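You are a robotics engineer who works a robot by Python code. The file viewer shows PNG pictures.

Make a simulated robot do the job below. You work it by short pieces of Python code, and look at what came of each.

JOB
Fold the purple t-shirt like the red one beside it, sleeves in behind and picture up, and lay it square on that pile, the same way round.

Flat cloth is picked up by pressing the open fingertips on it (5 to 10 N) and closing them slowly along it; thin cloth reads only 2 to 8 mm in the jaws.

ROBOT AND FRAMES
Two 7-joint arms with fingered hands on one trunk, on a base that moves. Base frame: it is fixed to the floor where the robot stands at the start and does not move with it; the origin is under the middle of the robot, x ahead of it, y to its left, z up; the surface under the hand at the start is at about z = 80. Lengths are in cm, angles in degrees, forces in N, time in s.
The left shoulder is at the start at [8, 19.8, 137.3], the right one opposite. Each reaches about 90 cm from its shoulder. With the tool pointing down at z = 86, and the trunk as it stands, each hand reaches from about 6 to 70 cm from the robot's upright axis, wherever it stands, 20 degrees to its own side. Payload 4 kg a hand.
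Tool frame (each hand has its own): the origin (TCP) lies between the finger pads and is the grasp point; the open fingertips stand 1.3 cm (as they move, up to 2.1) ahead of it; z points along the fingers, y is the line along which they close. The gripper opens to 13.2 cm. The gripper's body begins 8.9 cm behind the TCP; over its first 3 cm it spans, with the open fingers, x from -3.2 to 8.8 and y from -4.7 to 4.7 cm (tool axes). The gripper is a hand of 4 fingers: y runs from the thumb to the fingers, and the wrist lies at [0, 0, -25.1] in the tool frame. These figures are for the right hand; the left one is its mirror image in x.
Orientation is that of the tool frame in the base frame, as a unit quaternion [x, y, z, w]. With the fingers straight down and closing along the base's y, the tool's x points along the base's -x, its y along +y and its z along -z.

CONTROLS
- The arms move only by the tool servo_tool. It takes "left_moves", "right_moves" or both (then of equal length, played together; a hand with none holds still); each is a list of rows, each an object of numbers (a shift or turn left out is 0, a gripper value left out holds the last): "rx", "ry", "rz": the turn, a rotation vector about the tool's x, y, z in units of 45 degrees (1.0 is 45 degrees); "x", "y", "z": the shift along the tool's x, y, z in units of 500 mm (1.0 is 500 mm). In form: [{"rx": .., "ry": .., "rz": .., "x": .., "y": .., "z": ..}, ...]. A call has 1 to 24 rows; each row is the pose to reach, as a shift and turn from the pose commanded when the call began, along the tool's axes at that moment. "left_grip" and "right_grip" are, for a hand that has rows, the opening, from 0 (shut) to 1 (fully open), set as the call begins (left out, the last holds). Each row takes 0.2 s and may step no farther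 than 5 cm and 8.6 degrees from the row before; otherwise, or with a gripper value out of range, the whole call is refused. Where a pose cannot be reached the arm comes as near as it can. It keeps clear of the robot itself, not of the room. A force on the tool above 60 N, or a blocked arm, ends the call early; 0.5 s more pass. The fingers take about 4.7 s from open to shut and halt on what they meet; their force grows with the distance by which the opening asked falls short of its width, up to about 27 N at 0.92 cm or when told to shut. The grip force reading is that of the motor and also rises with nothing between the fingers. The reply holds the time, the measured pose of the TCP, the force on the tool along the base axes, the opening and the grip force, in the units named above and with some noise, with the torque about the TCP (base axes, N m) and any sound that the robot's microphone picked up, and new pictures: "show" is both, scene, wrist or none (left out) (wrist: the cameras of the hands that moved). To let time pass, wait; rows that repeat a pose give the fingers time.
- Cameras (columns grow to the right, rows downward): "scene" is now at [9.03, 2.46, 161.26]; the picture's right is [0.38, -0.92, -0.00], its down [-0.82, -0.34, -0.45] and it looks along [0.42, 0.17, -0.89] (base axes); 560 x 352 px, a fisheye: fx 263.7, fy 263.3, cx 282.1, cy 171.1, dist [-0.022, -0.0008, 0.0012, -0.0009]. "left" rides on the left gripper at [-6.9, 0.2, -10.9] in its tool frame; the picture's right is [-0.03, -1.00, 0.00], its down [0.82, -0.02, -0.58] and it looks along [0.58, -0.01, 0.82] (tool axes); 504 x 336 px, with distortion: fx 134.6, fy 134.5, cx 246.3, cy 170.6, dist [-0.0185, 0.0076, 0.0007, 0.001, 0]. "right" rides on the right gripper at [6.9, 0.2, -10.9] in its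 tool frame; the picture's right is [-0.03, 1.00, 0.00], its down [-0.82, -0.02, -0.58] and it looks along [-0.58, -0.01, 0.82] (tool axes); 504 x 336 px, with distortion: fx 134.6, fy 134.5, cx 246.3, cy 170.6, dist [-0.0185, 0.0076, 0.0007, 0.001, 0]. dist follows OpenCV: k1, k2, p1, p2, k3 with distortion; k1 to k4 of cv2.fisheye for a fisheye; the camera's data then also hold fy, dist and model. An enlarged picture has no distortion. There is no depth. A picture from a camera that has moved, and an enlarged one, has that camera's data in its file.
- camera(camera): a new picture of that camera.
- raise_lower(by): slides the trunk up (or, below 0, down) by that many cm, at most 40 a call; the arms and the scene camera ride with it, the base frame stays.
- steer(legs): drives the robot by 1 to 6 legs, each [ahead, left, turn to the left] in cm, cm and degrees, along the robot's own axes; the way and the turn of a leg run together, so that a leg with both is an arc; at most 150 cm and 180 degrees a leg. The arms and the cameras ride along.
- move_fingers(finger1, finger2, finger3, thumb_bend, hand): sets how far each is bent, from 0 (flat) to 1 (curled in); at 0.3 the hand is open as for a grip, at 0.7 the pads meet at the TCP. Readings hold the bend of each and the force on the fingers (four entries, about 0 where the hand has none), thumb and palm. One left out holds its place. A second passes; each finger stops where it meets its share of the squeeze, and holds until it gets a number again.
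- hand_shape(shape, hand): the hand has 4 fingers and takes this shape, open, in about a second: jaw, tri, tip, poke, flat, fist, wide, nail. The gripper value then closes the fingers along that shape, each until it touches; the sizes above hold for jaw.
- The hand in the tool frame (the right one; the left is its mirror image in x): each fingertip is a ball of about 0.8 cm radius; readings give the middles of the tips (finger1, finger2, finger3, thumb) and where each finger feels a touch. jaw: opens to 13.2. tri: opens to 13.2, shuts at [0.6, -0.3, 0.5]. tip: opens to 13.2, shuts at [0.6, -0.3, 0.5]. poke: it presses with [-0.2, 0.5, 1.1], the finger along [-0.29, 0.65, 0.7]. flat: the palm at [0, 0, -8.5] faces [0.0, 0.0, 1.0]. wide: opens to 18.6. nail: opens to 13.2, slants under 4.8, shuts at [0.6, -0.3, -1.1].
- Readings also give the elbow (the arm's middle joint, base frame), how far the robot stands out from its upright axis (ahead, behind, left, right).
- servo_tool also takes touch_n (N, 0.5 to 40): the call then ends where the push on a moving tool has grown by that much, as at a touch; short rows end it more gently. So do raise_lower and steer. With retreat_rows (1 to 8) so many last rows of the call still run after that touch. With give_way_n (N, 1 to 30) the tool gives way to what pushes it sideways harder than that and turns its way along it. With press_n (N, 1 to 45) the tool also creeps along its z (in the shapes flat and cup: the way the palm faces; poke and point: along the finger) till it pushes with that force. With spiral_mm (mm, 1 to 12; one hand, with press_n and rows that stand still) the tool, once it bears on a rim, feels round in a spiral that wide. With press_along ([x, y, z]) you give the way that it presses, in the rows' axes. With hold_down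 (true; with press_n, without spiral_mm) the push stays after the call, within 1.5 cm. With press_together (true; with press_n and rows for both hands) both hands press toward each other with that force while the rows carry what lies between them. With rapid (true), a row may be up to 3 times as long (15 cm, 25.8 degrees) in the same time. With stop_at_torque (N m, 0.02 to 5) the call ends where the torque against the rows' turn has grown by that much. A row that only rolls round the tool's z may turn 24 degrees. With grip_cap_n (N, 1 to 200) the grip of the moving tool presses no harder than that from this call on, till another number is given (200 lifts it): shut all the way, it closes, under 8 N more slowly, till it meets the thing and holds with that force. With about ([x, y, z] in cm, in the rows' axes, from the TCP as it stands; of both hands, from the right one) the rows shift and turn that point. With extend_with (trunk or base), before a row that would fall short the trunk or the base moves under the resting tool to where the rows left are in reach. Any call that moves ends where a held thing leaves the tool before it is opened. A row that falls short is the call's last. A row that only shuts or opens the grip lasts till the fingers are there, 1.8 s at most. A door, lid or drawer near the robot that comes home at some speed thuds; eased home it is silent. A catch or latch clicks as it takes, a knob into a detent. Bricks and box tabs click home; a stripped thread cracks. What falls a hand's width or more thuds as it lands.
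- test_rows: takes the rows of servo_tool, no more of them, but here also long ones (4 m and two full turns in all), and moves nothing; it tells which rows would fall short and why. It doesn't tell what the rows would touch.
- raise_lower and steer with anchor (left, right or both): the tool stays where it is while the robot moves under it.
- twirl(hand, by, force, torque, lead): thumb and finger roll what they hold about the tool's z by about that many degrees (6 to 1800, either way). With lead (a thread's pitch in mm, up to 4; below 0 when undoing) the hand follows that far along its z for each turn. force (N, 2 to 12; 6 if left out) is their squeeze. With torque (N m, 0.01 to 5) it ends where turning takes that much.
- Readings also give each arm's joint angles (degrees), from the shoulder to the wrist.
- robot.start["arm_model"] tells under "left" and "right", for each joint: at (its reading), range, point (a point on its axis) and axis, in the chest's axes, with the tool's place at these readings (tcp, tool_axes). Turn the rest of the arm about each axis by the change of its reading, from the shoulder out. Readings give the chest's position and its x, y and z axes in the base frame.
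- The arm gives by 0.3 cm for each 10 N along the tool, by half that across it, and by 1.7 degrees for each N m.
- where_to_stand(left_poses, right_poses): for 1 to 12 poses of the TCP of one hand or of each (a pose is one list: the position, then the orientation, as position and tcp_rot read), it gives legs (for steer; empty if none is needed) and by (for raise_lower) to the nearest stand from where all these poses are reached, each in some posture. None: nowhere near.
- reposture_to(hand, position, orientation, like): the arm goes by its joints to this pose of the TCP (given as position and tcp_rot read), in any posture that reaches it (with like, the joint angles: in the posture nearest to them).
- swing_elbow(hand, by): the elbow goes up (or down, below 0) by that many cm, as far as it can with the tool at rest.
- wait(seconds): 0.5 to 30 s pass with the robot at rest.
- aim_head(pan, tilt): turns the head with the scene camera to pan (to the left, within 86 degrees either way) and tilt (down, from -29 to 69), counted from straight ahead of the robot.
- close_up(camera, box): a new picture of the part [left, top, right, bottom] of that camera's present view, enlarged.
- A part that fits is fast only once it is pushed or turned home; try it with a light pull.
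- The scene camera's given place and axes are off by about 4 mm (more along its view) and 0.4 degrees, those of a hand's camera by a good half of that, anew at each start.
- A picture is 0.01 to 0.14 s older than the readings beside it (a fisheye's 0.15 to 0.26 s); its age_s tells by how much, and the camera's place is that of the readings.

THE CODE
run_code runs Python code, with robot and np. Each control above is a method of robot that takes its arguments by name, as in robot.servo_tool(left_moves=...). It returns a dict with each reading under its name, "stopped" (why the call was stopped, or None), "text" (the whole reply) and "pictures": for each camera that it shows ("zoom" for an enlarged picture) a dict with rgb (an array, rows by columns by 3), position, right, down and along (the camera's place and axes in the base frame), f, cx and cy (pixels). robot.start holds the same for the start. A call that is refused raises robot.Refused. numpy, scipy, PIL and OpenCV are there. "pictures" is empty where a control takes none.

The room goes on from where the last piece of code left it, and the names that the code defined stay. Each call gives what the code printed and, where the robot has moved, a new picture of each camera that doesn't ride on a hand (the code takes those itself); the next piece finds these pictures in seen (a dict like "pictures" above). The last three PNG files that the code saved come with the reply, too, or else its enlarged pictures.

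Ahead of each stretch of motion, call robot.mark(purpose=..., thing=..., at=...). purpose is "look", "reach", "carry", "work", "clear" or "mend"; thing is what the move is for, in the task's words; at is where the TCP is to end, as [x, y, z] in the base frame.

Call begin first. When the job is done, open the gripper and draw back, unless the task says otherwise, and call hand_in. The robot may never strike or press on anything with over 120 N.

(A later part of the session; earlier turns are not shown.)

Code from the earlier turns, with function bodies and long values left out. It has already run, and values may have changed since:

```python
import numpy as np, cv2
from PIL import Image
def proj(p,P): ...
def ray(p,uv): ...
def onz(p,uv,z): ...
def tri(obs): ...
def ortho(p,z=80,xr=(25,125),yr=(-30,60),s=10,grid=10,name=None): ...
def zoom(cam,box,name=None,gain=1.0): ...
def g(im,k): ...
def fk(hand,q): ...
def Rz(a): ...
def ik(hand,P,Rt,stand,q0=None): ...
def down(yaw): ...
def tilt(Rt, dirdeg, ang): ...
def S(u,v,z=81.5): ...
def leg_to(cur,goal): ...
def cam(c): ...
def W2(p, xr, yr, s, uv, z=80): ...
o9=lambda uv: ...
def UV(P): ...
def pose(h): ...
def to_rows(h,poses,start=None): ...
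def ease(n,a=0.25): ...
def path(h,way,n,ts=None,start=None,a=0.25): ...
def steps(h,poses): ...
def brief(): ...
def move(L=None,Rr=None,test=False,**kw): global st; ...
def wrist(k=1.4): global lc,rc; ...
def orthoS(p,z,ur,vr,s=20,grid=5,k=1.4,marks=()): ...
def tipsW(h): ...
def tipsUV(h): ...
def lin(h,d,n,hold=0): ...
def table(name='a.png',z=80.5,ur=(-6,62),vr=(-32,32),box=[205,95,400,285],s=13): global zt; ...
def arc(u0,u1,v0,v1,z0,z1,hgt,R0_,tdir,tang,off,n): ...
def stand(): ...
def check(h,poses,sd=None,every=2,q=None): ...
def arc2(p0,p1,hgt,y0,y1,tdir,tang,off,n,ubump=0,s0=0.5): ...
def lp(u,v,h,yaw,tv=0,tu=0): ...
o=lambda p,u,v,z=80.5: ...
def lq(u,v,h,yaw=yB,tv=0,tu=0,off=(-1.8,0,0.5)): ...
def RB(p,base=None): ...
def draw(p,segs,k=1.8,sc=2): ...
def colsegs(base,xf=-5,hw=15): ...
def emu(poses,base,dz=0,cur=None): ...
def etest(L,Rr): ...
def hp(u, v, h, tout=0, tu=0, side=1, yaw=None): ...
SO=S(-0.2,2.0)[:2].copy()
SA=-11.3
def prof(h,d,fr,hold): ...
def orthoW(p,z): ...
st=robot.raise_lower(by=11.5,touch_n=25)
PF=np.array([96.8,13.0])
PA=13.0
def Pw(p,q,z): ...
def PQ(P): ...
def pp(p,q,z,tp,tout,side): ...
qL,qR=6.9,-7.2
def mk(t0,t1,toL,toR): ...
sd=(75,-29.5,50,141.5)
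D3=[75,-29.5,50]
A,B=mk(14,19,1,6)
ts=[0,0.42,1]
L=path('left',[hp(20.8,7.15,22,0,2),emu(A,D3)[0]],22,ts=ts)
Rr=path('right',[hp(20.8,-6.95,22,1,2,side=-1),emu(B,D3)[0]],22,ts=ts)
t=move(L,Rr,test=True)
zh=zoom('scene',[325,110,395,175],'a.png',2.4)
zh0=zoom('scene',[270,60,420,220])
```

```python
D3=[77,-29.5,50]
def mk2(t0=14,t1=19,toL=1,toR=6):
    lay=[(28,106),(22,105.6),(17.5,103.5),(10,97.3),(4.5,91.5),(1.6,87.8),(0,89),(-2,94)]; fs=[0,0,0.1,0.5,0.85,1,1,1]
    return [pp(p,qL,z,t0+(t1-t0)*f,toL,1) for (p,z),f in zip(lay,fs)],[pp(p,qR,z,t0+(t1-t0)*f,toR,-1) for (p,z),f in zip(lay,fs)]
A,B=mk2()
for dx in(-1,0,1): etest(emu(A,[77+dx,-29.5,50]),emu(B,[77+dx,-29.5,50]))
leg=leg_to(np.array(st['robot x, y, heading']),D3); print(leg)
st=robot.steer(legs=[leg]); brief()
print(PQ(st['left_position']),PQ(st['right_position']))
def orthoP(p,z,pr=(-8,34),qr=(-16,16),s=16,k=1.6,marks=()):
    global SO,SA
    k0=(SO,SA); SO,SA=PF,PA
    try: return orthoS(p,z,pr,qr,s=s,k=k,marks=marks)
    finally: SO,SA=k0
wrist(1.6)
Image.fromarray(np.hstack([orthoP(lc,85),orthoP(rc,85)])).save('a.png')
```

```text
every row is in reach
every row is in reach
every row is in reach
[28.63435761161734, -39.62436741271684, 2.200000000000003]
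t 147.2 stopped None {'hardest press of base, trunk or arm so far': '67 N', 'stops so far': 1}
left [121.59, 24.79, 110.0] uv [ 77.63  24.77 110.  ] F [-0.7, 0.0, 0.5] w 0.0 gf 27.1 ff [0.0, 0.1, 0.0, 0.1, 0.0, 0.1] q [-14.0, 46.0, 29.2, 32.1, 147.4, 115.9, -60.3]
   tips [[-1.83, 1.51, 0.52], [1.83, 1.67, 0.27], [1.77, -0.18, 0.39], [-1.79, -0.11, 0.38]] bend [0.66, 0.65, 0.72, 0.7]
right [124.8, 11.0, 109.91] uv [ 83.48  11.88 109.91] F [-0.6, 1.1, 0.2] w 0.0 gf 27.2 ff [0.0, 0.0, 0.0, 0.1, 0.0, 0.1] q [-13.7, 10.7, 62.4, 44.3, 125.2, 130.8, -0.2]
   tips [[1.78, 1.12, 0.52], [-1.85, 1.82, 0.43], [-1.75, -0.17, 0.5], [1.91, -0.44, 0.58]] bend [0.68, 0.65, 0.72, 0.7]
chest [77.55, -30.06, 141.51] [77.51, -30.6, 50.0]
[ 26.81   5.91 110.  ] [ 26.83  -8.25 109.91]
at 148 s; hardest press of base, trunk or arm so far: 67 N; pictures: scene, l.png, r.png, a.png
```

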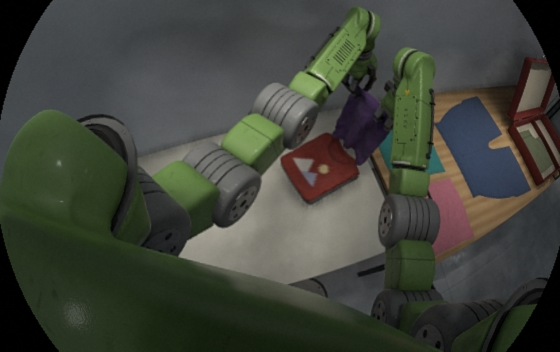

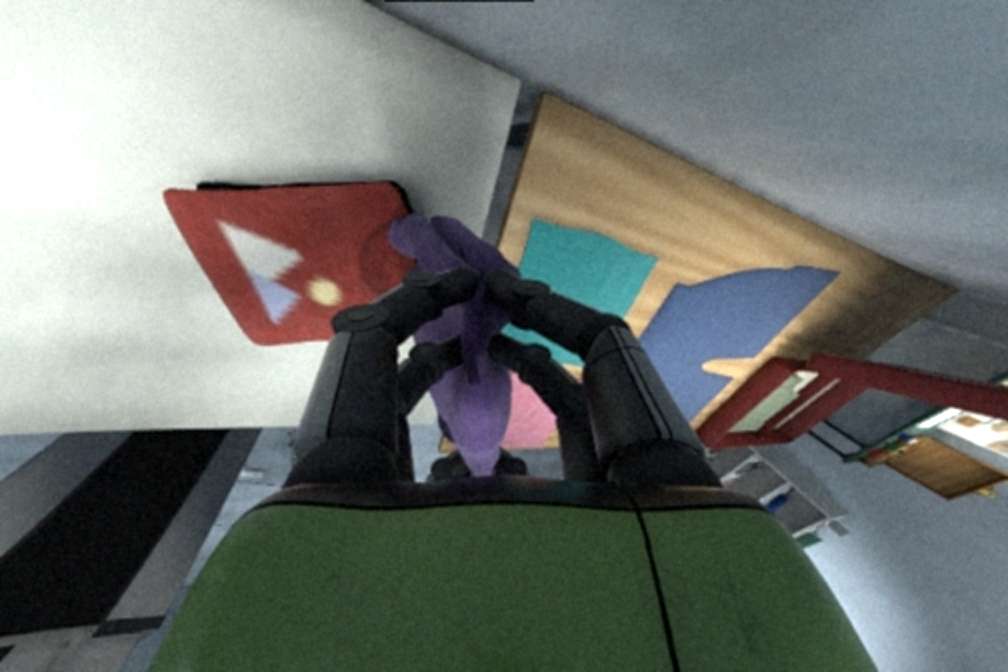

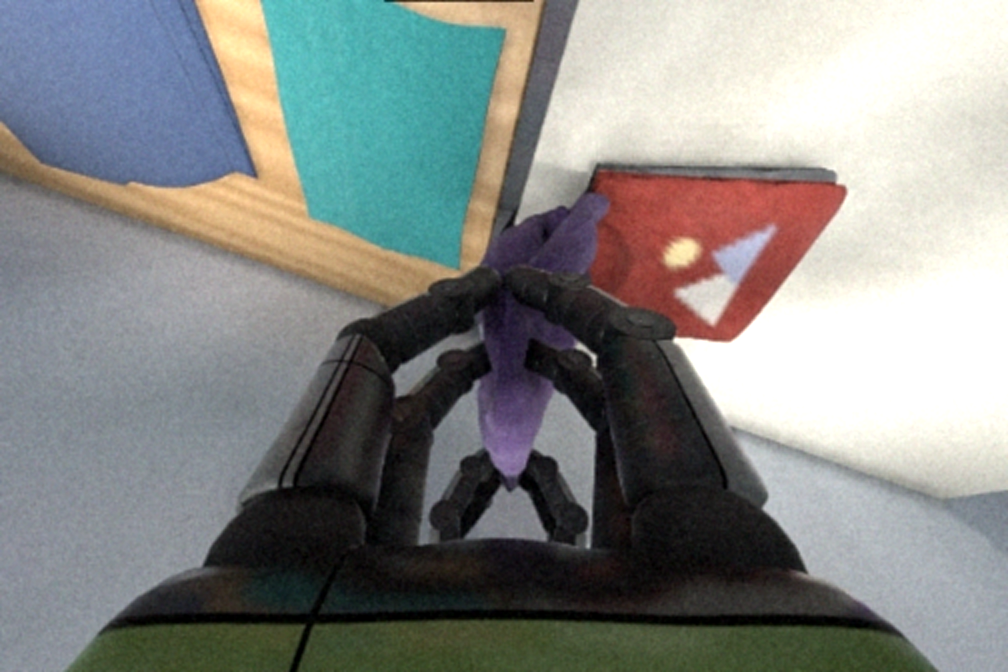

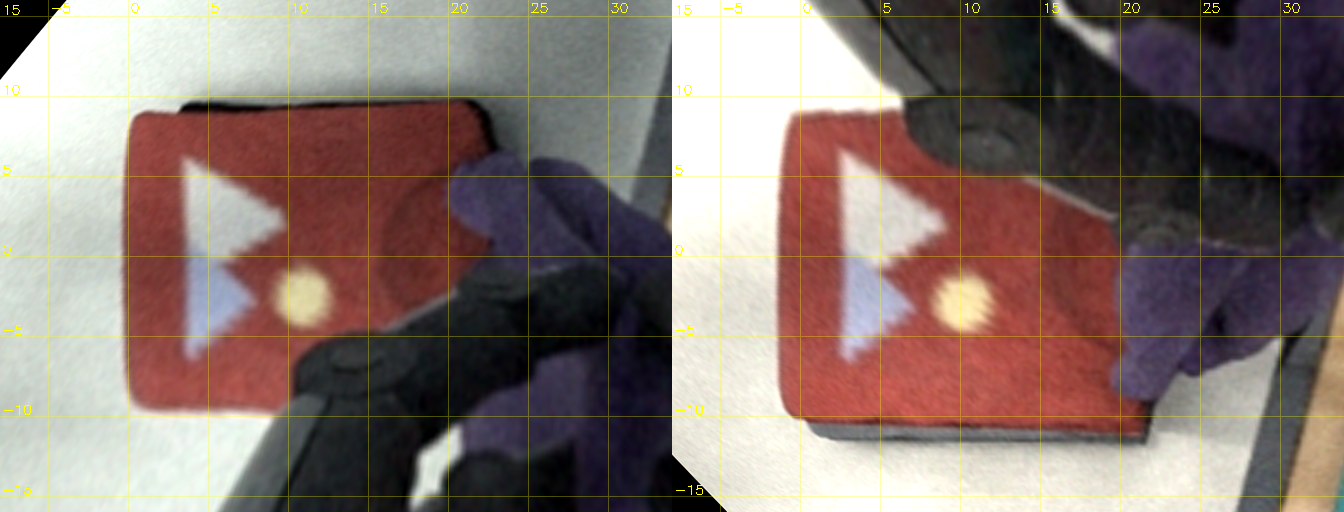

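```python
PF=Pw(-0.7,-0.4,0)[:2].copy()
way=[(29.8,108.3,20),(29.0,105.8,21),(22.5,105.3,21),(17.5,103.3,21),(11,98.2,20)]
A=[pp(p,qL,z,tp,1,1) for p,z,tp in way]; B=[pp(p,qR,z,tp,6,-1) for p,z,tp in way]
L=path('left',A,24,a=0.12); Rr=path('right',B,24,a=0.12)
t=move(L,Rr,test=True)
if 'every row' in t['text']:
    move(L,Rr); print(PQ(st['left_position']),PQ(st['right_position']))
    wrist(1.6)
    Image.fromarray(np.hstack([orthoP(lc,86),orthoP(rc,86)])).save('a.png')
```

```text
L steps (np.float64(1.38), np.float64(2.7))
R steps (np.float64(1.36), np.float64(2.79))
every row is in reach
left fingertips at the last pose, as now bent (base frame): [[103.5, 23.1, 97.7], [104.0, 19.5, 97.8], [105.8, 19.9, 98.4], [104.9, 23.4, 98.3]]
right fingertips at the last pose, as now bent (base frame): [[107.9, 6.0, 97.6], [106.3, 9.3, 97.9], [108.2, 9.7, 98.5], [109.4, 6.2, 98.1]]
L steps (np.float64(1.38), np.float64(2.7))
R steps (np.float64(1.36), np.float64(2.79))
t 155.8 stopped None {"left joints allow a turn about the tool's z of": [100.0, -240.0], "right joints allow a turn about the tool's z of": [150.0, -210.0], 'hardest press of base, trunk or arm so far': '67 N', 'stops so far': 1}
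left [105.1, 21.58, 98.67] uv [62.09 18.39 98.67] F [0.8, -0.2, 1.4] w 0.0 gf 27.3 ff [0.2, 0.0, 0.0, 0.0, 0.0, 0.1] q [-3.1, -2.3, 44.4, 69.1, 153.1, 116.1, -70.1]
   tips [[-1.83, 1.51, 0.52], [1.83, 1.67, 0.27], [1.77, -0.18, 0.39], [-1.79, -0.11, 0.38]] bend [0.66, 0.65, 0.72, 0.7]
right [108.29, 7.83, 98.7] uv [67.91  5.53 98.7 ] F [-0.3, 0.4, -0.2] w 0.0 gf 27.2 ff [0.1, 0.0, 0.0, 0.0, 0.1, 0.0] q [-35.5, -12.9, 55.9, 66.8, 121.8, 120.3, 26.2]
   tips [[1.78, 1.12, 0.52], [-1.83, 1.67, 0.41], [-1.75, -0.17, 0.5], [1.91, -0.44, 0.58]] bend [0.68, 0.65, 0.72, 0.7]
chest [77.2, -30.16, 141.51] [77.5, -30.6, 50.0]
[10.72  6.89 98.67] [10.73 -7.22 98.7 ]
at 156 s; hardest press of base, trunk or arm so far: 67 N; pictures: scene, l.png, r.png, a.png
```

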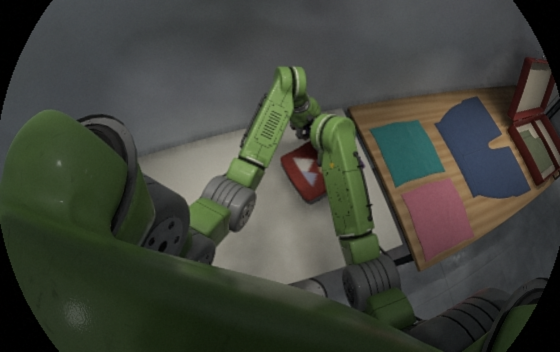

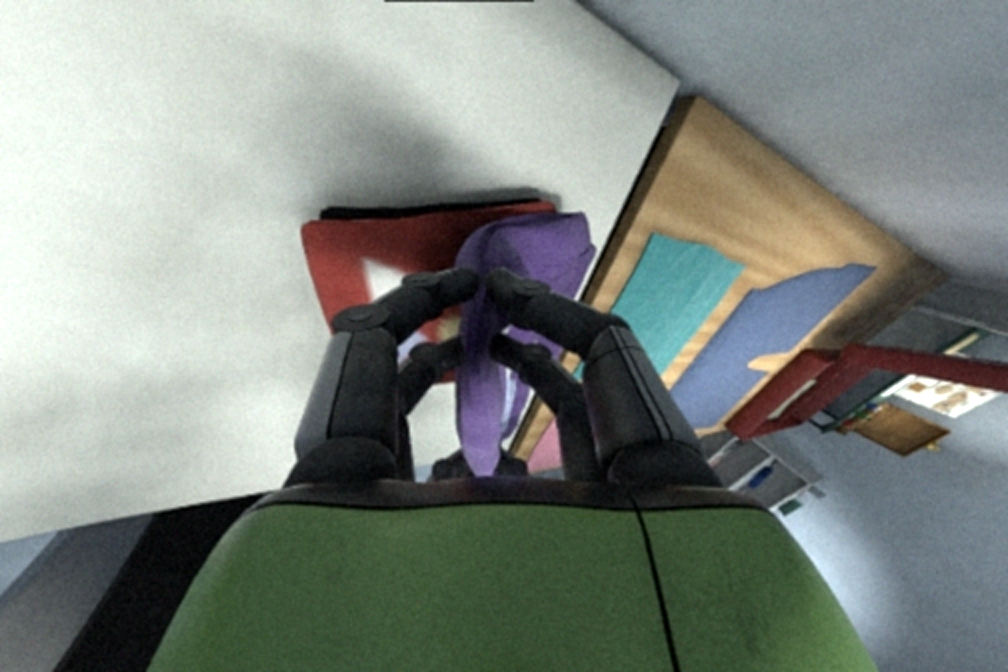

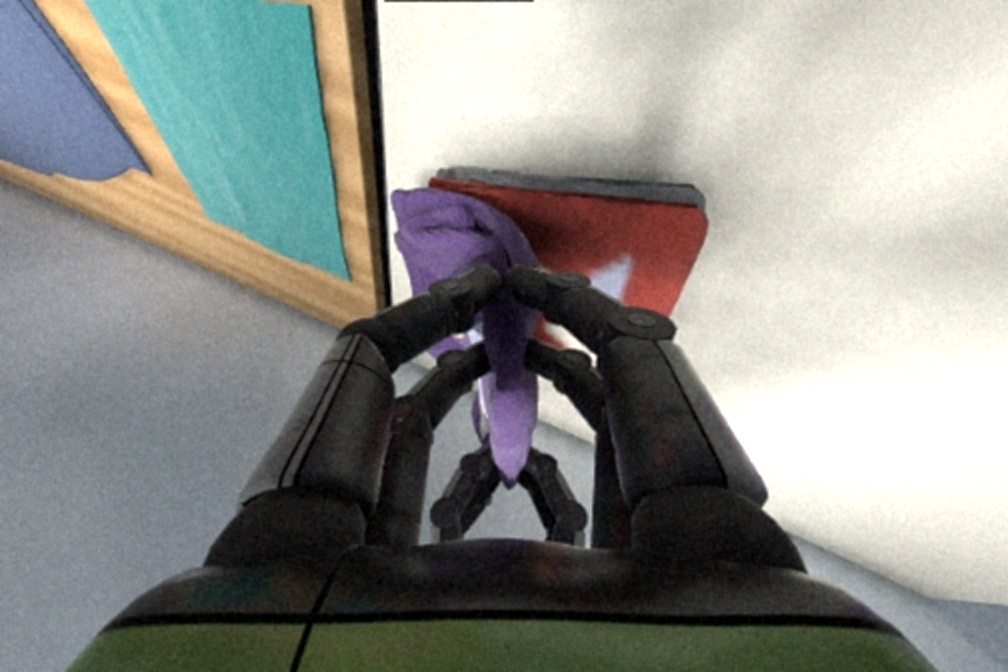

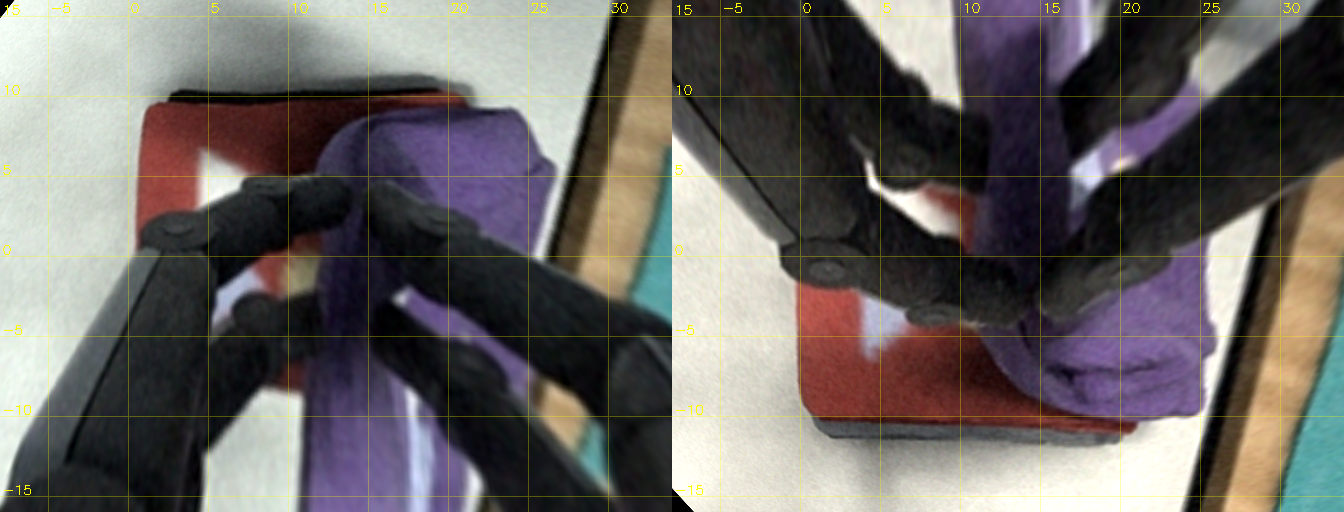

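```python
way=[(6.0,93.8,19.5),(2.2,88.4,19)]
A=[pp(p,qL,z,tp,1,1) for p,z,tp in way]; B=[pp(p,qR,z,tp,6,-1) for p,z,tp in way]
L=path('left',A,13); Rr=path('right',B,13)
t=move(L,Rr,test=True)
if 'every row' in t['text']:
    move(L,Rr); print(PQ(st['left_position']),PQ(st['right_position']))
    wrist(1.6)
    Image.fromarray(np.hstack([orthoP(lc,86.5),orthoP(rc,86.5)])).save('a.png')
```

```text
L steps (np.float64(1.24), np.float64(0.1))
R steps (np.float64(1.25), np.float64(0.09))
every row is in reach
left fingertips at the last pose, as now bent (base frame): [[95.0, 21.1, 87.9], [95.6, 17.6, 88.0], [97.4, 18.0, 88.6], [96.5, 21.5, 88.5]]
right fingertips at the last pose, as now bent (base frame): [[99.5, 4.1, 87.7], [97.9, 7.4, 88.1], [99.7, 7.8, 88.6], [101.0, 4.3, 88.2]]
L steps (np.float64(1.24), np.float64(0.1))
R steps (np.float64(1.25), np.float64(0.09))
t 159.1 stopped None {"left joints allow a turn about the tool's z of": [100.0, -240.0], "right joints allow a turn about the tool's z of": [130.0, -230.0], 'hardest press of base, trunk or arm so far': '67 N', 'stops so far': 1}
left [96.68, 19.72, 88.89] uv [54.19 14.92 88.89] F [2.7, -0.3, 2.6] w 0.0 gf 27.3 ff [0.0, 0.1, 0.0, 0.0, 0.0, 0.1] q [4.5, -14.2, 38.0, 75.5, 161.5, 103.1, -73.3]
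   tips [[-1.83, 1.51, 0.52], [1.83, 1.67, 0.27], [1.77, -0.18, 0.39], [-1.79, -0.11, 0.38]] bend [0.66, 0.65, 0.72, 0.7]
right [99.78, 5.92, 88.84] uv [59.94  1.99 88.84] F [0.7, 1.8, 1.3] w 0.0 gf 26.7 ff [0.0, 0.1, 0.1, 0.1, 0.0, 0.0] q [-47.5, -12.4, 42.3, 67.1, 127.2, 107.7, 48.3]
   tips [[1.78, 1.12, 0.52], [-1.86, 1.71, 0.43], [-1.75, -0.17, 0.5], [1.91, -0.44, 0.58]] bend [0.68, 0.65, 0.72, 0.7]
chest [77.14, -30.2, 141.51] [77.5, -30.6, 50.0]
[ 2.09  6.97 88.89] [ 2.01 -7.17 88.84]
at 159 s; hardest press of base, trunk or arm so far: 67 N; pictures: scene, l.png, r.png, a.png
```

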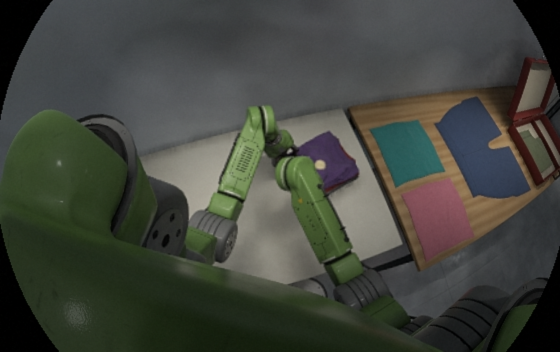

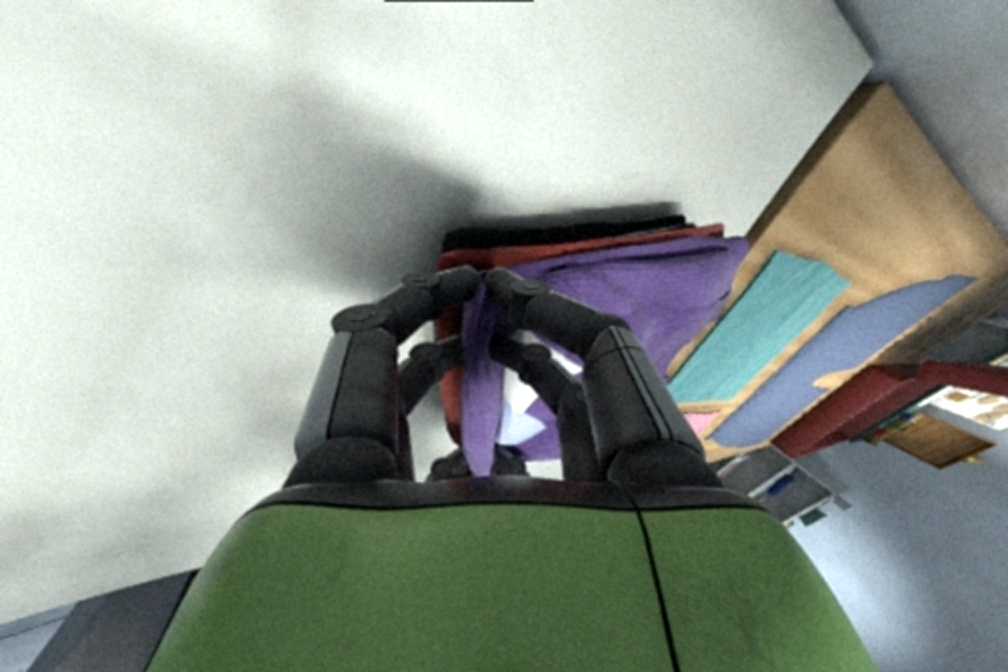

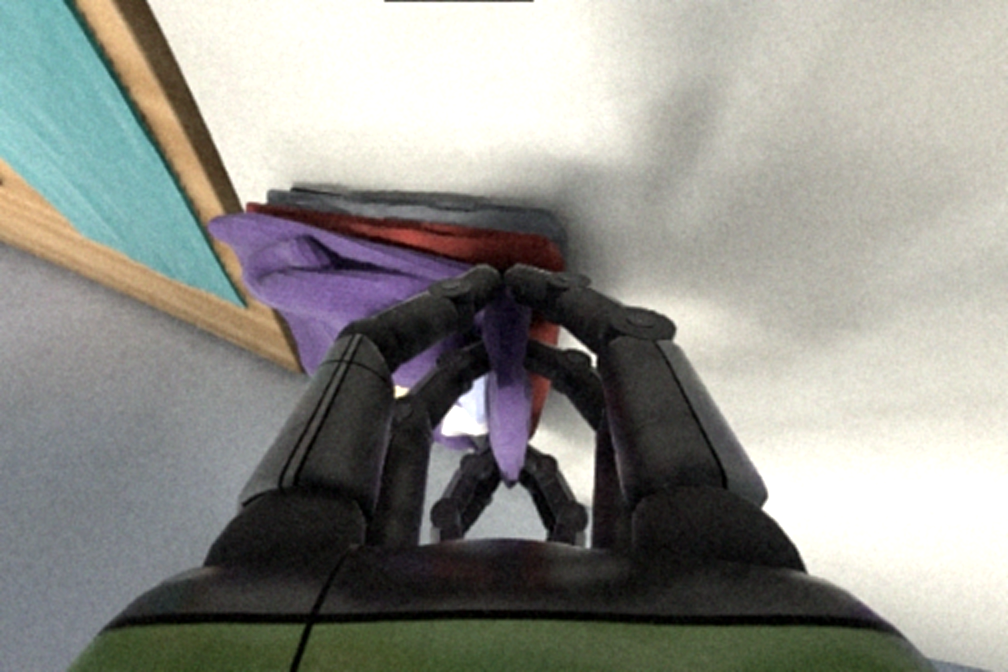

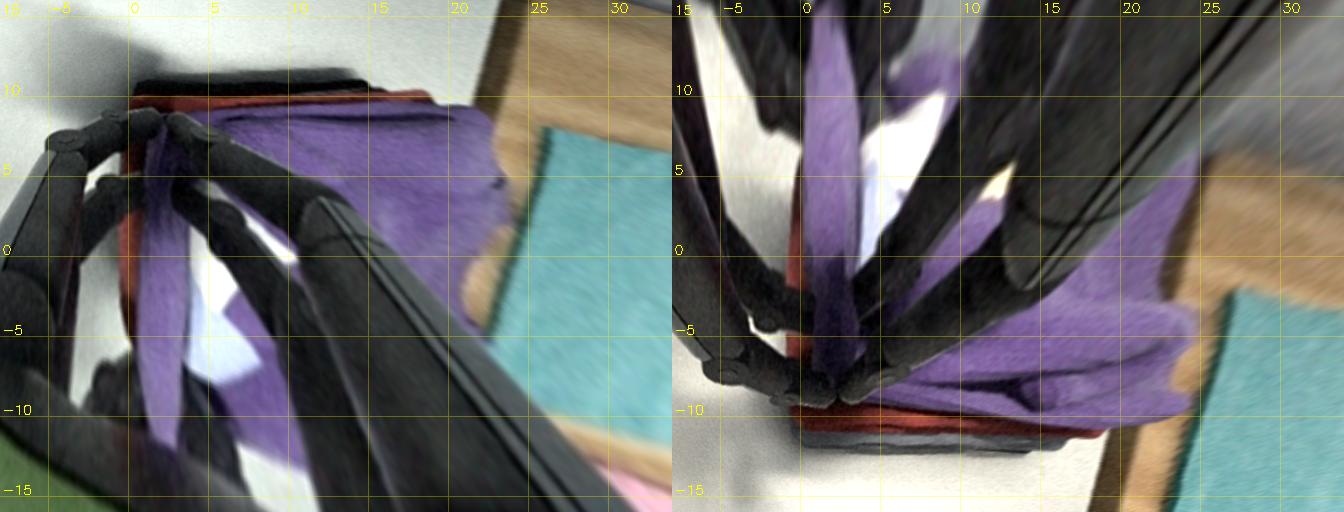

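```python
zf=zoom('scene',[275,118,370,205],'r.png',1.9)
zr=zoom('right',[90,80,290,190],'l.png',1.7)
Image.fromarray(np.hstack([orthoP(zf,85,k=1.9),orthoP(zf,87.3,k=1.9)])).save('a.png')
```

```text
at 160 s; hardest press of base, trunk or arm so far: 67 N; pictures: r.png, l.png, a.png
```

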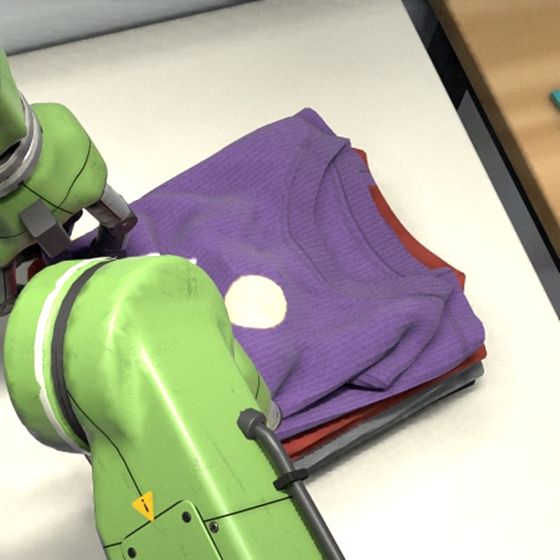

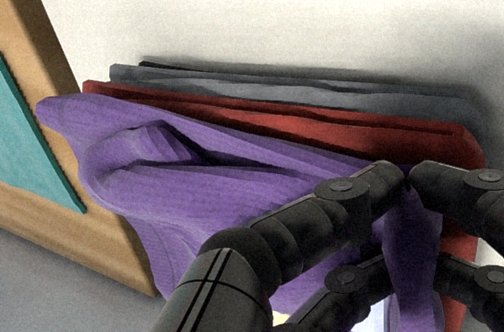

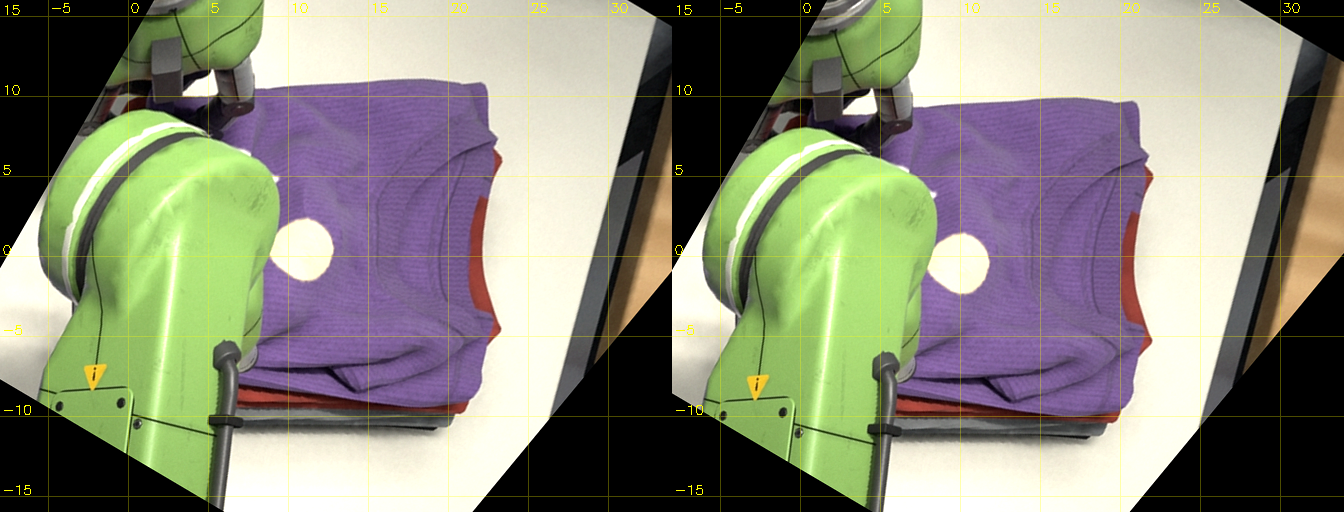

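```python
PL,RL=pose('left'); PR,RR=pose('right')
ts=[0,0.17,0.42,1]
L=[(PL,RL)]*5+path('left',[pp(0.2,qL,90.6,18,1,1),pp(-2.5,qL+0.5,95.5,14,1,1),pp(-14,11,101,5,0,1)],17,ts=ts)
Rr=[(PR,RR)]*5+path('right',[pp(0.2,qR,90.6,18,6,-1),pp(-2.5,qR-1,95.5,14,6,-1),pp(-12,-20,101,5,2,-1)],17,ts=ts)
t=move(L,Rr,test=True)
if 'every row' in t['text']:
    robot.mark(purpose='clear',thing='folded purple t-shirt on the pile',at=[float(v) for v in L[-1][0]])
    move(L,Rr,left_grip=0.4,right_grip=0.4)
    zf=zoom('scene',[270,118,370,215],'r.png',1.8)
    Image.fromarray(np.hstack([orthoP(zf,85,k=1.8),orthoP(zf,87.0,k=1.8)])).save('a.png')
    lc=cam('left'); rc=cam('right')
    Image.fromarray(g(np.vstack([lc['rgb'],rc['rgb']]),1.5)).resize((756,1008)).save('l.png')
```

```text
L steps (np.float64(1.74), np.float64(1.15))
R steps (np.float64(2.27), np.float64(1.22))
every row is in reach
left fingertips at the last pose, as now bent (base frame): [[78.3, 21.3, 100.9], [78.9, 17.8, 101.1], [80.7, 18.2, 101.2], [79.8, 21.7, 101.2]]
right fingertips at the last pose, as now bent (base frame): [[88.4, -11.7, 100.7], [86.8, -8.4, 100.9], [88.8, -7.9, 101.0], [89.9, -11.5, 100.8]]
L steps (np.float64(1.74), np.float64(1.15))
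R steps (np.float64(2.27), np.float64(1.22))
t 165.8 stopped None {"left joints allow a turn about the tool's z of": [50.0, -300.0], "right joints allow a turn about the tool's z of": [150.0, -220.0], 'hardest press of base, trunk or arm so far': '67 N', 'stops so far': 1}
left [80.11, 19.9, 101.59] uv [ 37.91  11.85 101.59] F [1.9, 1.2, 2.0] w 5.38 gf 0.1 ff [0.0, 0.0, 0.0, 0.0, 0.0, 0.0] q [20.4, -34.2, 71.7, 78.2, 124.1, 148.1, -115.8]
   tips [[-1.73, 3.5, 0.52], [1.87, 3.54, 0.55], [1.78, -3.55, 0.5], [-1.76, -3.5, 0.52]] bend [0.54, 0.54, 0.54, 0.54]
right [88.94, -9.77, 101.45] uv [ 52.38 -15.52 101.45] F [0.5, 0.7, 1.2] w 5.41 gf 0.0 ff [0.0, 0.0, 0.0, 0.0, 0.0, 0.0] q [-62.3, -46.5, 73.3, 88.3, 111.6, 150.4, 34.4]
   tips [[1.79, 3.56, 0.45], [-1.84, 3.46, 0.52], [-1.81, -3.39, 0.46], [1.93, -3.49, 0.54]] bend [0.54, 0.54, 0.54, 0.54]
chest [77.07, -30.3, 141.74] [77.5, -30.6, 50.0]
at 166 s; hardest press of base, trunk or arm so far: 67 N; pictures: scene, r.png, a.png, l.png
```

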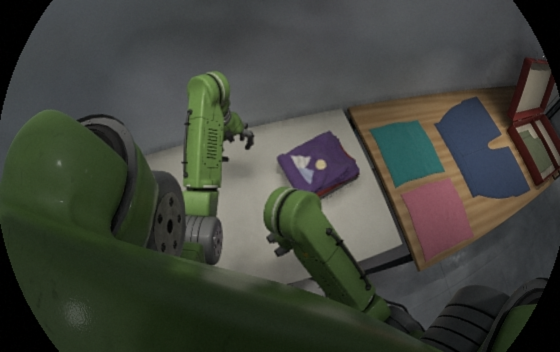

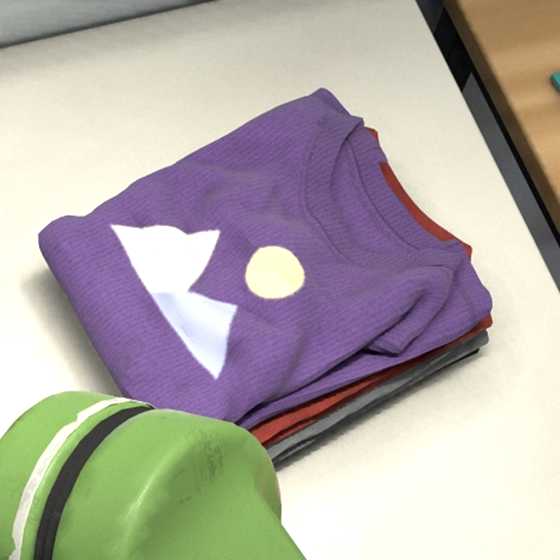

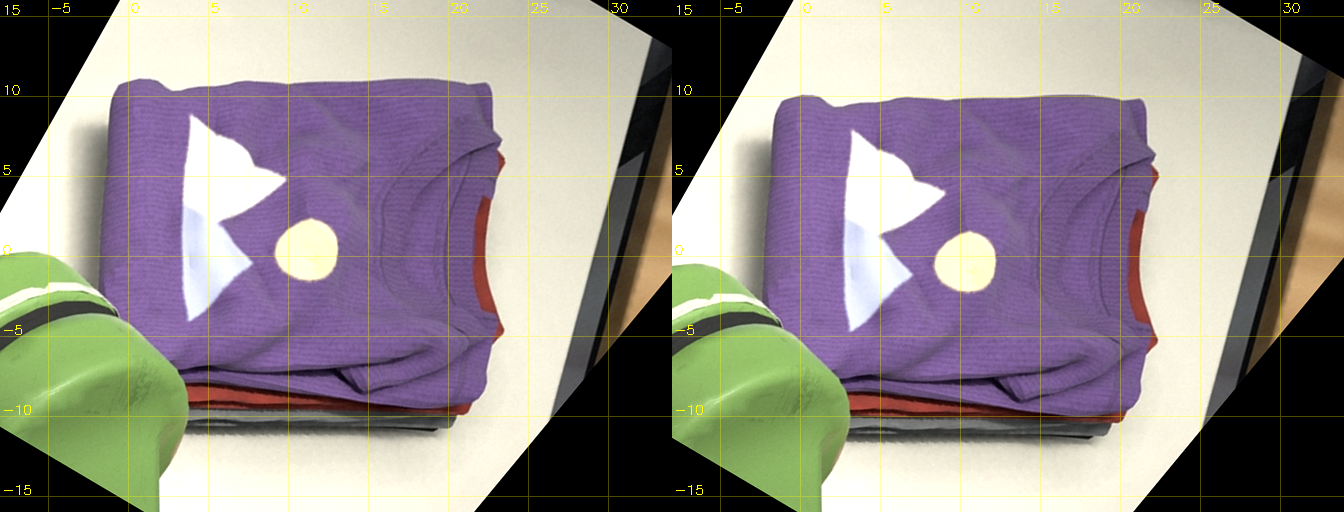

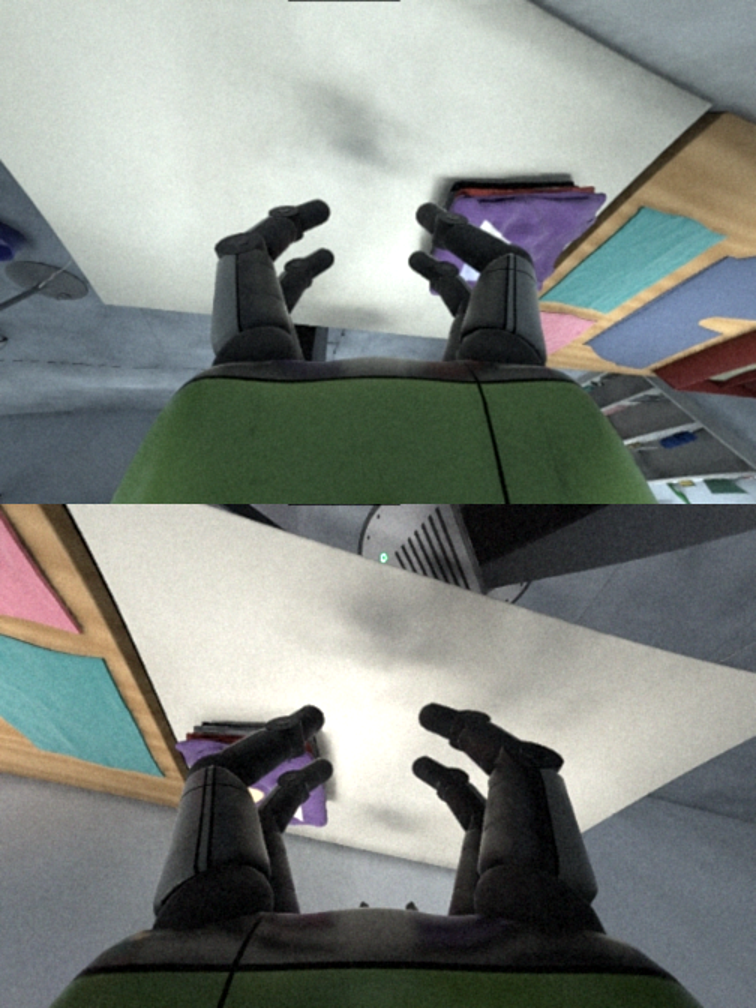

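```python
ze=zoom('scene',[318,152,364,198],'a.png',2.1)
zl2=zoom('left',[280,105,415,205],'l.png',1.8); zr2=zoom('right',[110,135,230,225],'r.png',1.7)
print({k:(v if k!='rgb' else v.shape) for k,v in zl2.items()})
```

```text
{'position': array([ 77.45,  26.37, 112.47]), 'right': array([0.9647, 0.2495, 0.0845]), 'down': array([ 0.1573, -0.8029,  0.5749]), 'along': array([ 0.2113, -0.5413, -0.8138]), 'f': 442.6, 'cx': -82.9, 'cy': 217.9, 'age_s': 0.025, 'rgb': (332, 504, 3)}
at 166 s; hardest press of base, trunk or arm so far: 67 N; pictures: a.png, l.png, r.png
```

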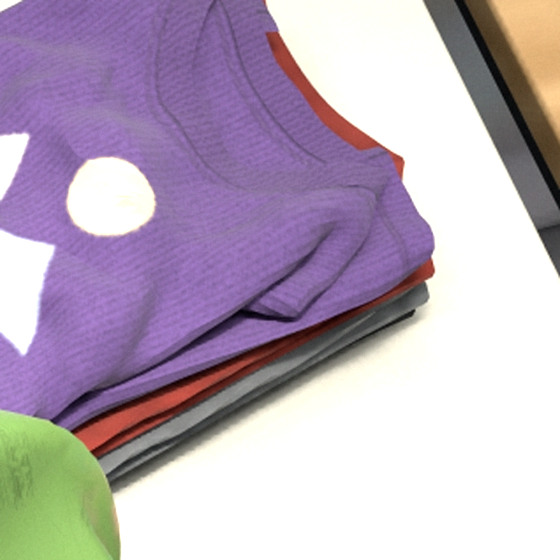

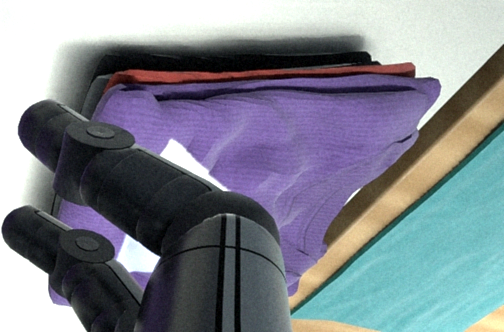

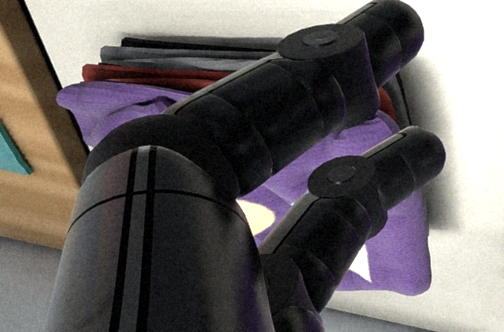

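```python
for nm,obs in {'white corner':[(zf,(110,224)),(zl2,(171,139)),(zr2,(370,283))],'sun':[(zf,(275,272)),(zr2,(252,218))],
 'far shoulder':[(zf,(324,88)),(zl2,(438,80))],'neck L':[(zf,(363,120)),(zl2,(418,132))],'neck R':[(zf,(462,240)),(zl2,(326,247))],
 'fold far corner':[(zf,(42,232)),(zl2,(110,90)),(zr2,(429,290))],'hem near corner':[(zf,(492,305)),(zr2,(58,97))],
 'red near shoulder':[(zf,(492,324)),(zr2,(84,68))],'ruffle tip':[(ze,(297,317)),(zr,(203,158))],'ruffle top':[(ze,(340,222)),(zr,(100,180))]}.items():
    X,res=tri(obs); print(nm,PQ(X),[list(r) for r in res])
# has the pile moved?
for nm,P in {'red neck R':onz(zf,[(471,252)],85.3)[0],'red neck L':onz(zf,[(378,131)],85.3)[0]}.items(): print(nm,np.round(P,1))
```

```text
white corner [ 2.79  6.68 89.12] [[np.float64(5.5), np.float64(1.2)], [np.float64(3.0), np.float64(-0.7)], [np.float64(5.2), np.float64(1.2)]]
sun [ 9.3  -1.74 90.19] [[np.float64(3.9), np.float64(0.3)], [np.float64(3.4), np.float64(1.3)]]
far shoulder [21.31  9.57 86.9 ] [[np.float64(-0.5), np.float64(2.6)], [np.float64(4.4), np.float64(-1.1)]]
neck L [21.97  6.03 87.22] [[np.float64(-0.1), np.float64(0.9)], [np.float64(1.5), np.float64(-0.3)]]
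neck R [22.2  -4.6  86.64] [[np.float64(-0.8), np.float64(2.3)], [np.float64(2.7), np.float64(-0.1)]]
fold far corner [-1.09  9.21 87.65] [[np.float64(0.4), np.float64(2.0)], [np.float64(3.7), np.float64(-0.7)], [np.float64(1.7), np.float64(0.3)]]
hem near corner [ 20.35 -10.08  88.34] [[np.float64(7.2), np.float64(3.6)], [np.float64(7.1), np.float64(5.4)]]
red near shoulder [ 21.31 -10.3   85.04] [[np.float64(7.0), np.float64(3.7)], [np.float64(6.4), np.float64(5.4)]]
ruffle tip [14.25 -8.11 85.65] [[np.float64(-12.2), np.float64(-7.8)], [np.float64(-7.5), np.float64(-10.7)]]
ruffle top [17.07 -7.31 89.17] [[np.float64(5.9), np.float64(4.4)], [np.float64(4.1), np.float64(5.6)]]
red neck R [119.8  12.7  85.3]
red neck L [117.8  23.3  85.3]
at 166 s; hardest press of base, trunk or arm so far: 67 N; pictures: none, as the robot has not moved
```

```python
Rr=path('right',[pp(0,-7,97.5,3,1,-1),pp(6.8,-0.3,93,0,0,-1)],12)
etest(None,Rr+[pp(6.8,-0.3,86.5,0,0,-1)])
robot.mark(purpose='work',thing='folded purple t-shirt: pat it flat on the pile',at=[float(v) for v in Pw(6.8,-0.3,87.6)])
move(None,Rr)
rc1=cam('right'); Image.fromarray(g(cv2.resize(rc1['rgb'],None,fx=2,fy=2,interpolation=cv2.INTER_CUBIC),1.5)).save('l.png')
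Rr=path('right',[pp(6.8,-0.3,86.4,0,0,-1)],12)
move(None,Rr,touch_n=8); print(PQ(st['right_position']))
rc2=cam('right'); Image.fromarray(g(cv2.resize(rc2['rgb'],None,fx=2,fy=2,interpolation=cv2.INTER_CUBIC),1.5)).save('r.png')
```

```text
every row is in reach
R steps (np.float64(2.93), np.float64(0.87))
t 168.6 stopped None {"right joints allow a turn about the tool's z of": [140.0, -210.0], 'hardest press of base, trunk or arm so far': '67 N', 'stops so far': 1}
left [80.09, 19.94, 101.57] uv [ 37.88  11.88 101.57] F [1.5, 1.3, 1.3] w 5.38 gf 0.1 ff [0.0, 0.1, 0.1, 0.1, 0.1, 0.0] q [20.5, -35.7, 73.6, 76.8, 125.8, 146.0, -114.2]
   tips [[-1.73, 3.5, 0.52], [1.87, 3.54, 0.55], [1.78, -3.55, 0.5], [-1.76, -3.5, 0.52]] bend [0.54, 0.54, 0.54, 0.54]
right [102.98, 13.67, 93.29] uv [61.56 10.22 93.29] F [0.2, 0.0, -0.4] w 5.41 gf 0.1 ff [0.1, 0.0, 0.0, 0.0, 0.1, 0.0] q [-33.6, 16.1, 35.7, 45.6, 139.0, 120.4, 29.6]
   tips [[1.79, 3.56, 0.45], [-1.84, 3.46, 0.52], [-1.81, -3.39, 0.46], [1.93, -3.49, 0.54]] bend [0.54, 0.54, 0.54, 0.54]
chest [77.11, -30.14, 141.88] [77.5, -30.6, 50.0]
R steps (np.float64(0.65), np.float64(0.02))
t 172.0 stopped None {"right joints allow a turn about the tool's z of": [130.0, -210.0], 'hardest press of base, trunk or arm so far': '67 N', 'stops so far': 1}
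left [80.08, 19.93, 101.57] uv [ 37.87  11.87 101.57] F [1.4, 1.3, 1.3] w 5.38 gf 0.1 ff [0.0, 0.0, 0.0, 0.0, 0.0, 0.0] q [20.5, -35.6, 73.5, 76.8, 125.8, 145.9, -114.2]
   tips [[-1.73, 3.5, 0.52], [1.87, 3.54, 0.55], [1.78, -3.55, 0.5], [-1.76, -3.5, 0.52]] bend [0.54, 0.54, 0.54, 0.54]
right [102.91, 13.74, 87.0] uv [61.47 10.27 87.  ] F [-0.8, -1.2, 4.5] w 5.09 gf 0.0 ff [0.0, 0.0, 0.1, 0.0, 0.1, 0.0] q [-33.7, 21.0, 24.6, 42.2, 146.4, 106.3, 37.1]
   tips [[1.82, 3.38, 0.6], [-1.84, 3.44, 0.56], [-1.81, -3.39, 0.46], [1.78, -3.43, 0.6]] bend [0.54, 0.54, 0.54, 0.55]
chest [77.08, -30.18, 141.88] [77.5, -30.6, 50.0]
[ 6.82 -0.25 87.  ]
at 172 s; hardest press of base, trunk or arm so far: 67 N; pictures: scene, l.png, r.png
```

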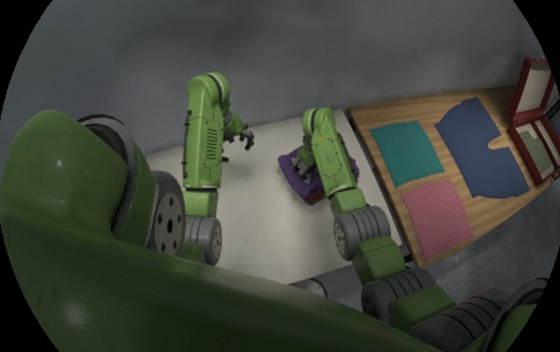

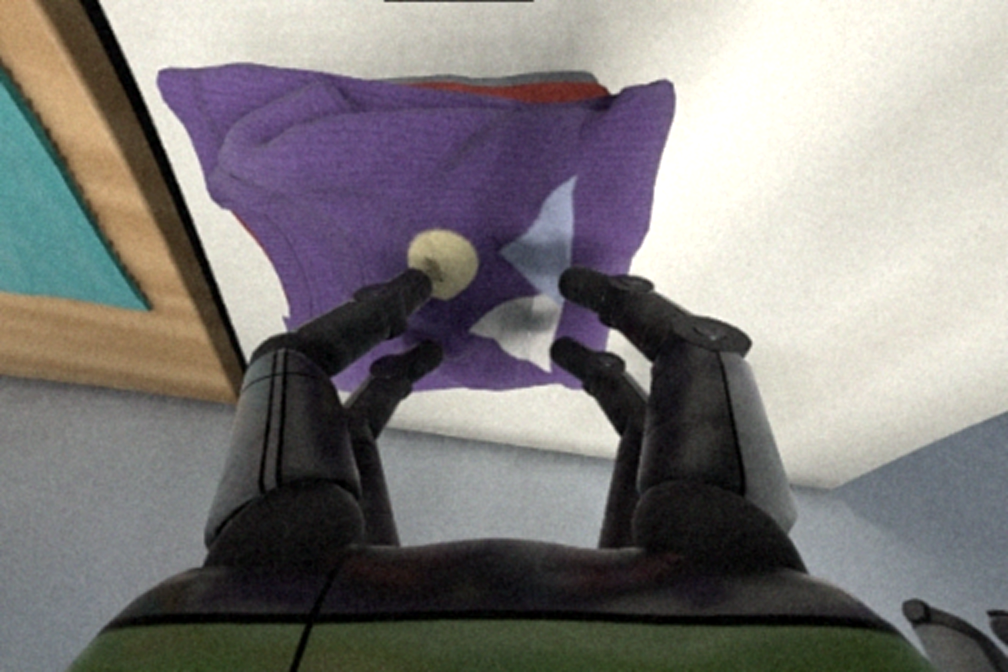

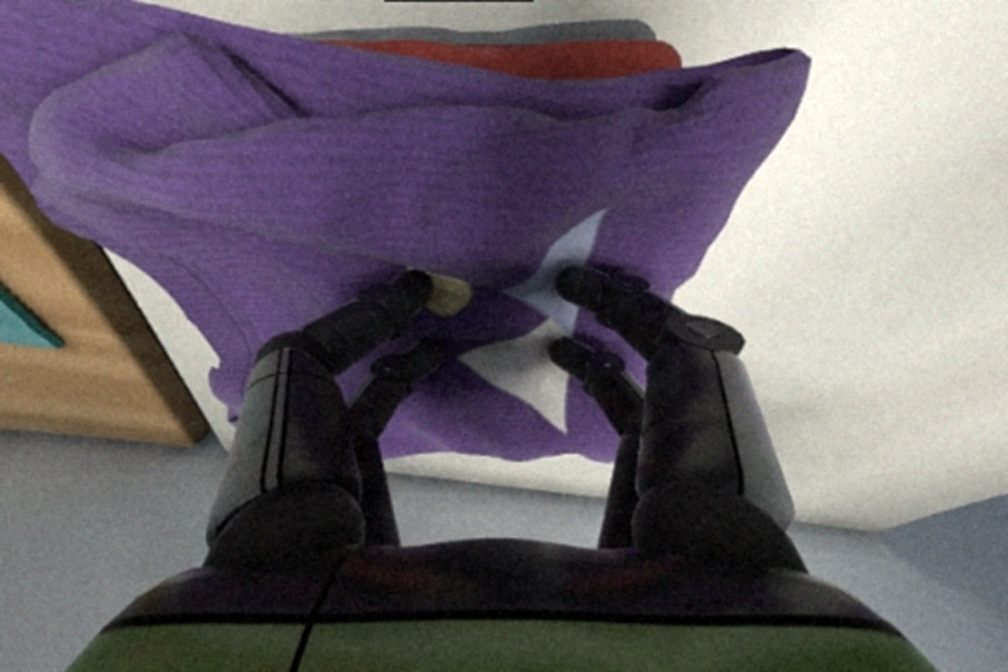

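```python
for nm,obs in {'before: white corner':[(zf,(110,224)),(rc1,(274.5,186))],'before: blue corner':[(zf,(219,379)),(rc1,(288,87.5))],'before: sun':[(zf,(275,272)),(rc1,(221,131.5))],'before: blue peak':[(zf,(237,305)),(rc1,(250,125.5))]}.items():
    print(nm,PQ(tri(obs)[0]))
Rr=path('right',[pp(6.8,-0.5,93.5,0,0,-1),pp(1,-10,100,2,1,-1),pp(-8,-27,103,3,2,-1)],16)
t=move(None,Rr,test=True)
robot.mark(purpose='clear',thing='folded purple t-shirt on the pile',at=[float(v) for v in Rr[-1][0]])
move(None,Rr,right_grip=1.0)
zf2=zoom('scene',[270,118,370,215],'r.png',1.8); zl3=zoom('left',[280,105,415,205],'l.png',1.8)
Image.fromarray(np.hstack([orthoP(zf2,85,k=1.8),orthoP(zf2,87.5,k=1.8)])).save('a.png')
```

```text
before: white corner [ 2.71  7.17 88.36]
before: blue corner [ 2.61 -5.93 89.38]
before: sun [ 9.73 -1.55 88.78]
before: blue peak [ 6.33 -2.28 88.98]
R steps (np.float64(3.62), np.float64(0.52))
every row is in reach
right fingertips at the last pose, as now bent (base frame): [[91.5, -18.3, 102.7], [90.7, -14.8, 102.8], [97.3, -13.2, 103.2], [98.2, -16.8, 103.1]]
R steps (np.float64(3.62), np.float64(0.52))
t 176.4 stopped None {"right joints allow a turn about the tool's z of": [160.0, -200.0], 'hardest press of base, trunk or arm so far': '67 N', 'stops so far': 1}
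left [80.13, 19.86, 101.61] uv [ 37.94  11.81 101.61] F [1.3, 1.2, 1.0] w 5.38 gf 0.1 ff [0.0, 0.1, 0.0, 0.0, 0.0, 0.1] q [20.4, -35.4, 73.5, 76.6, 125.8, 145.9, -114.1]
   tips [[-1.73, 3.5, 0.52], [1.87, 3.54, 0.55], [1.78, -3.55, 0.5], [-1.76, -3.5, 0.52]] bend [0.54, 0.54, 0.54, 0.54]
right [94.45, -15.8, 103.46] uv [ 58.97 -20.35 103.46] F [-0.2, 0.3, -0.1] w 13.09 gf 0.0 ff [0.1, 0.0, 0.0, 0.1, 0.0, 0.0] q [-51.3, -61.0, 70.3, 108.0, 111.5, 154.0, 21.9]
   tips [[1.79, 7.44, 0.5], [-1.8, 7.33, 0.49], [-1.77, -7.41, 0.56], [1.96, -7.39, 0.58]] bend [0.3, 0.3, 0.3, 0.31]
chest [77.09, -30.35, 141.88] [77.5, -30.6, 50.0]
at 176 s; hardest press of base, trunk or arm so far: 67 N; pictures: scene, r.png, l.png, a.png
```

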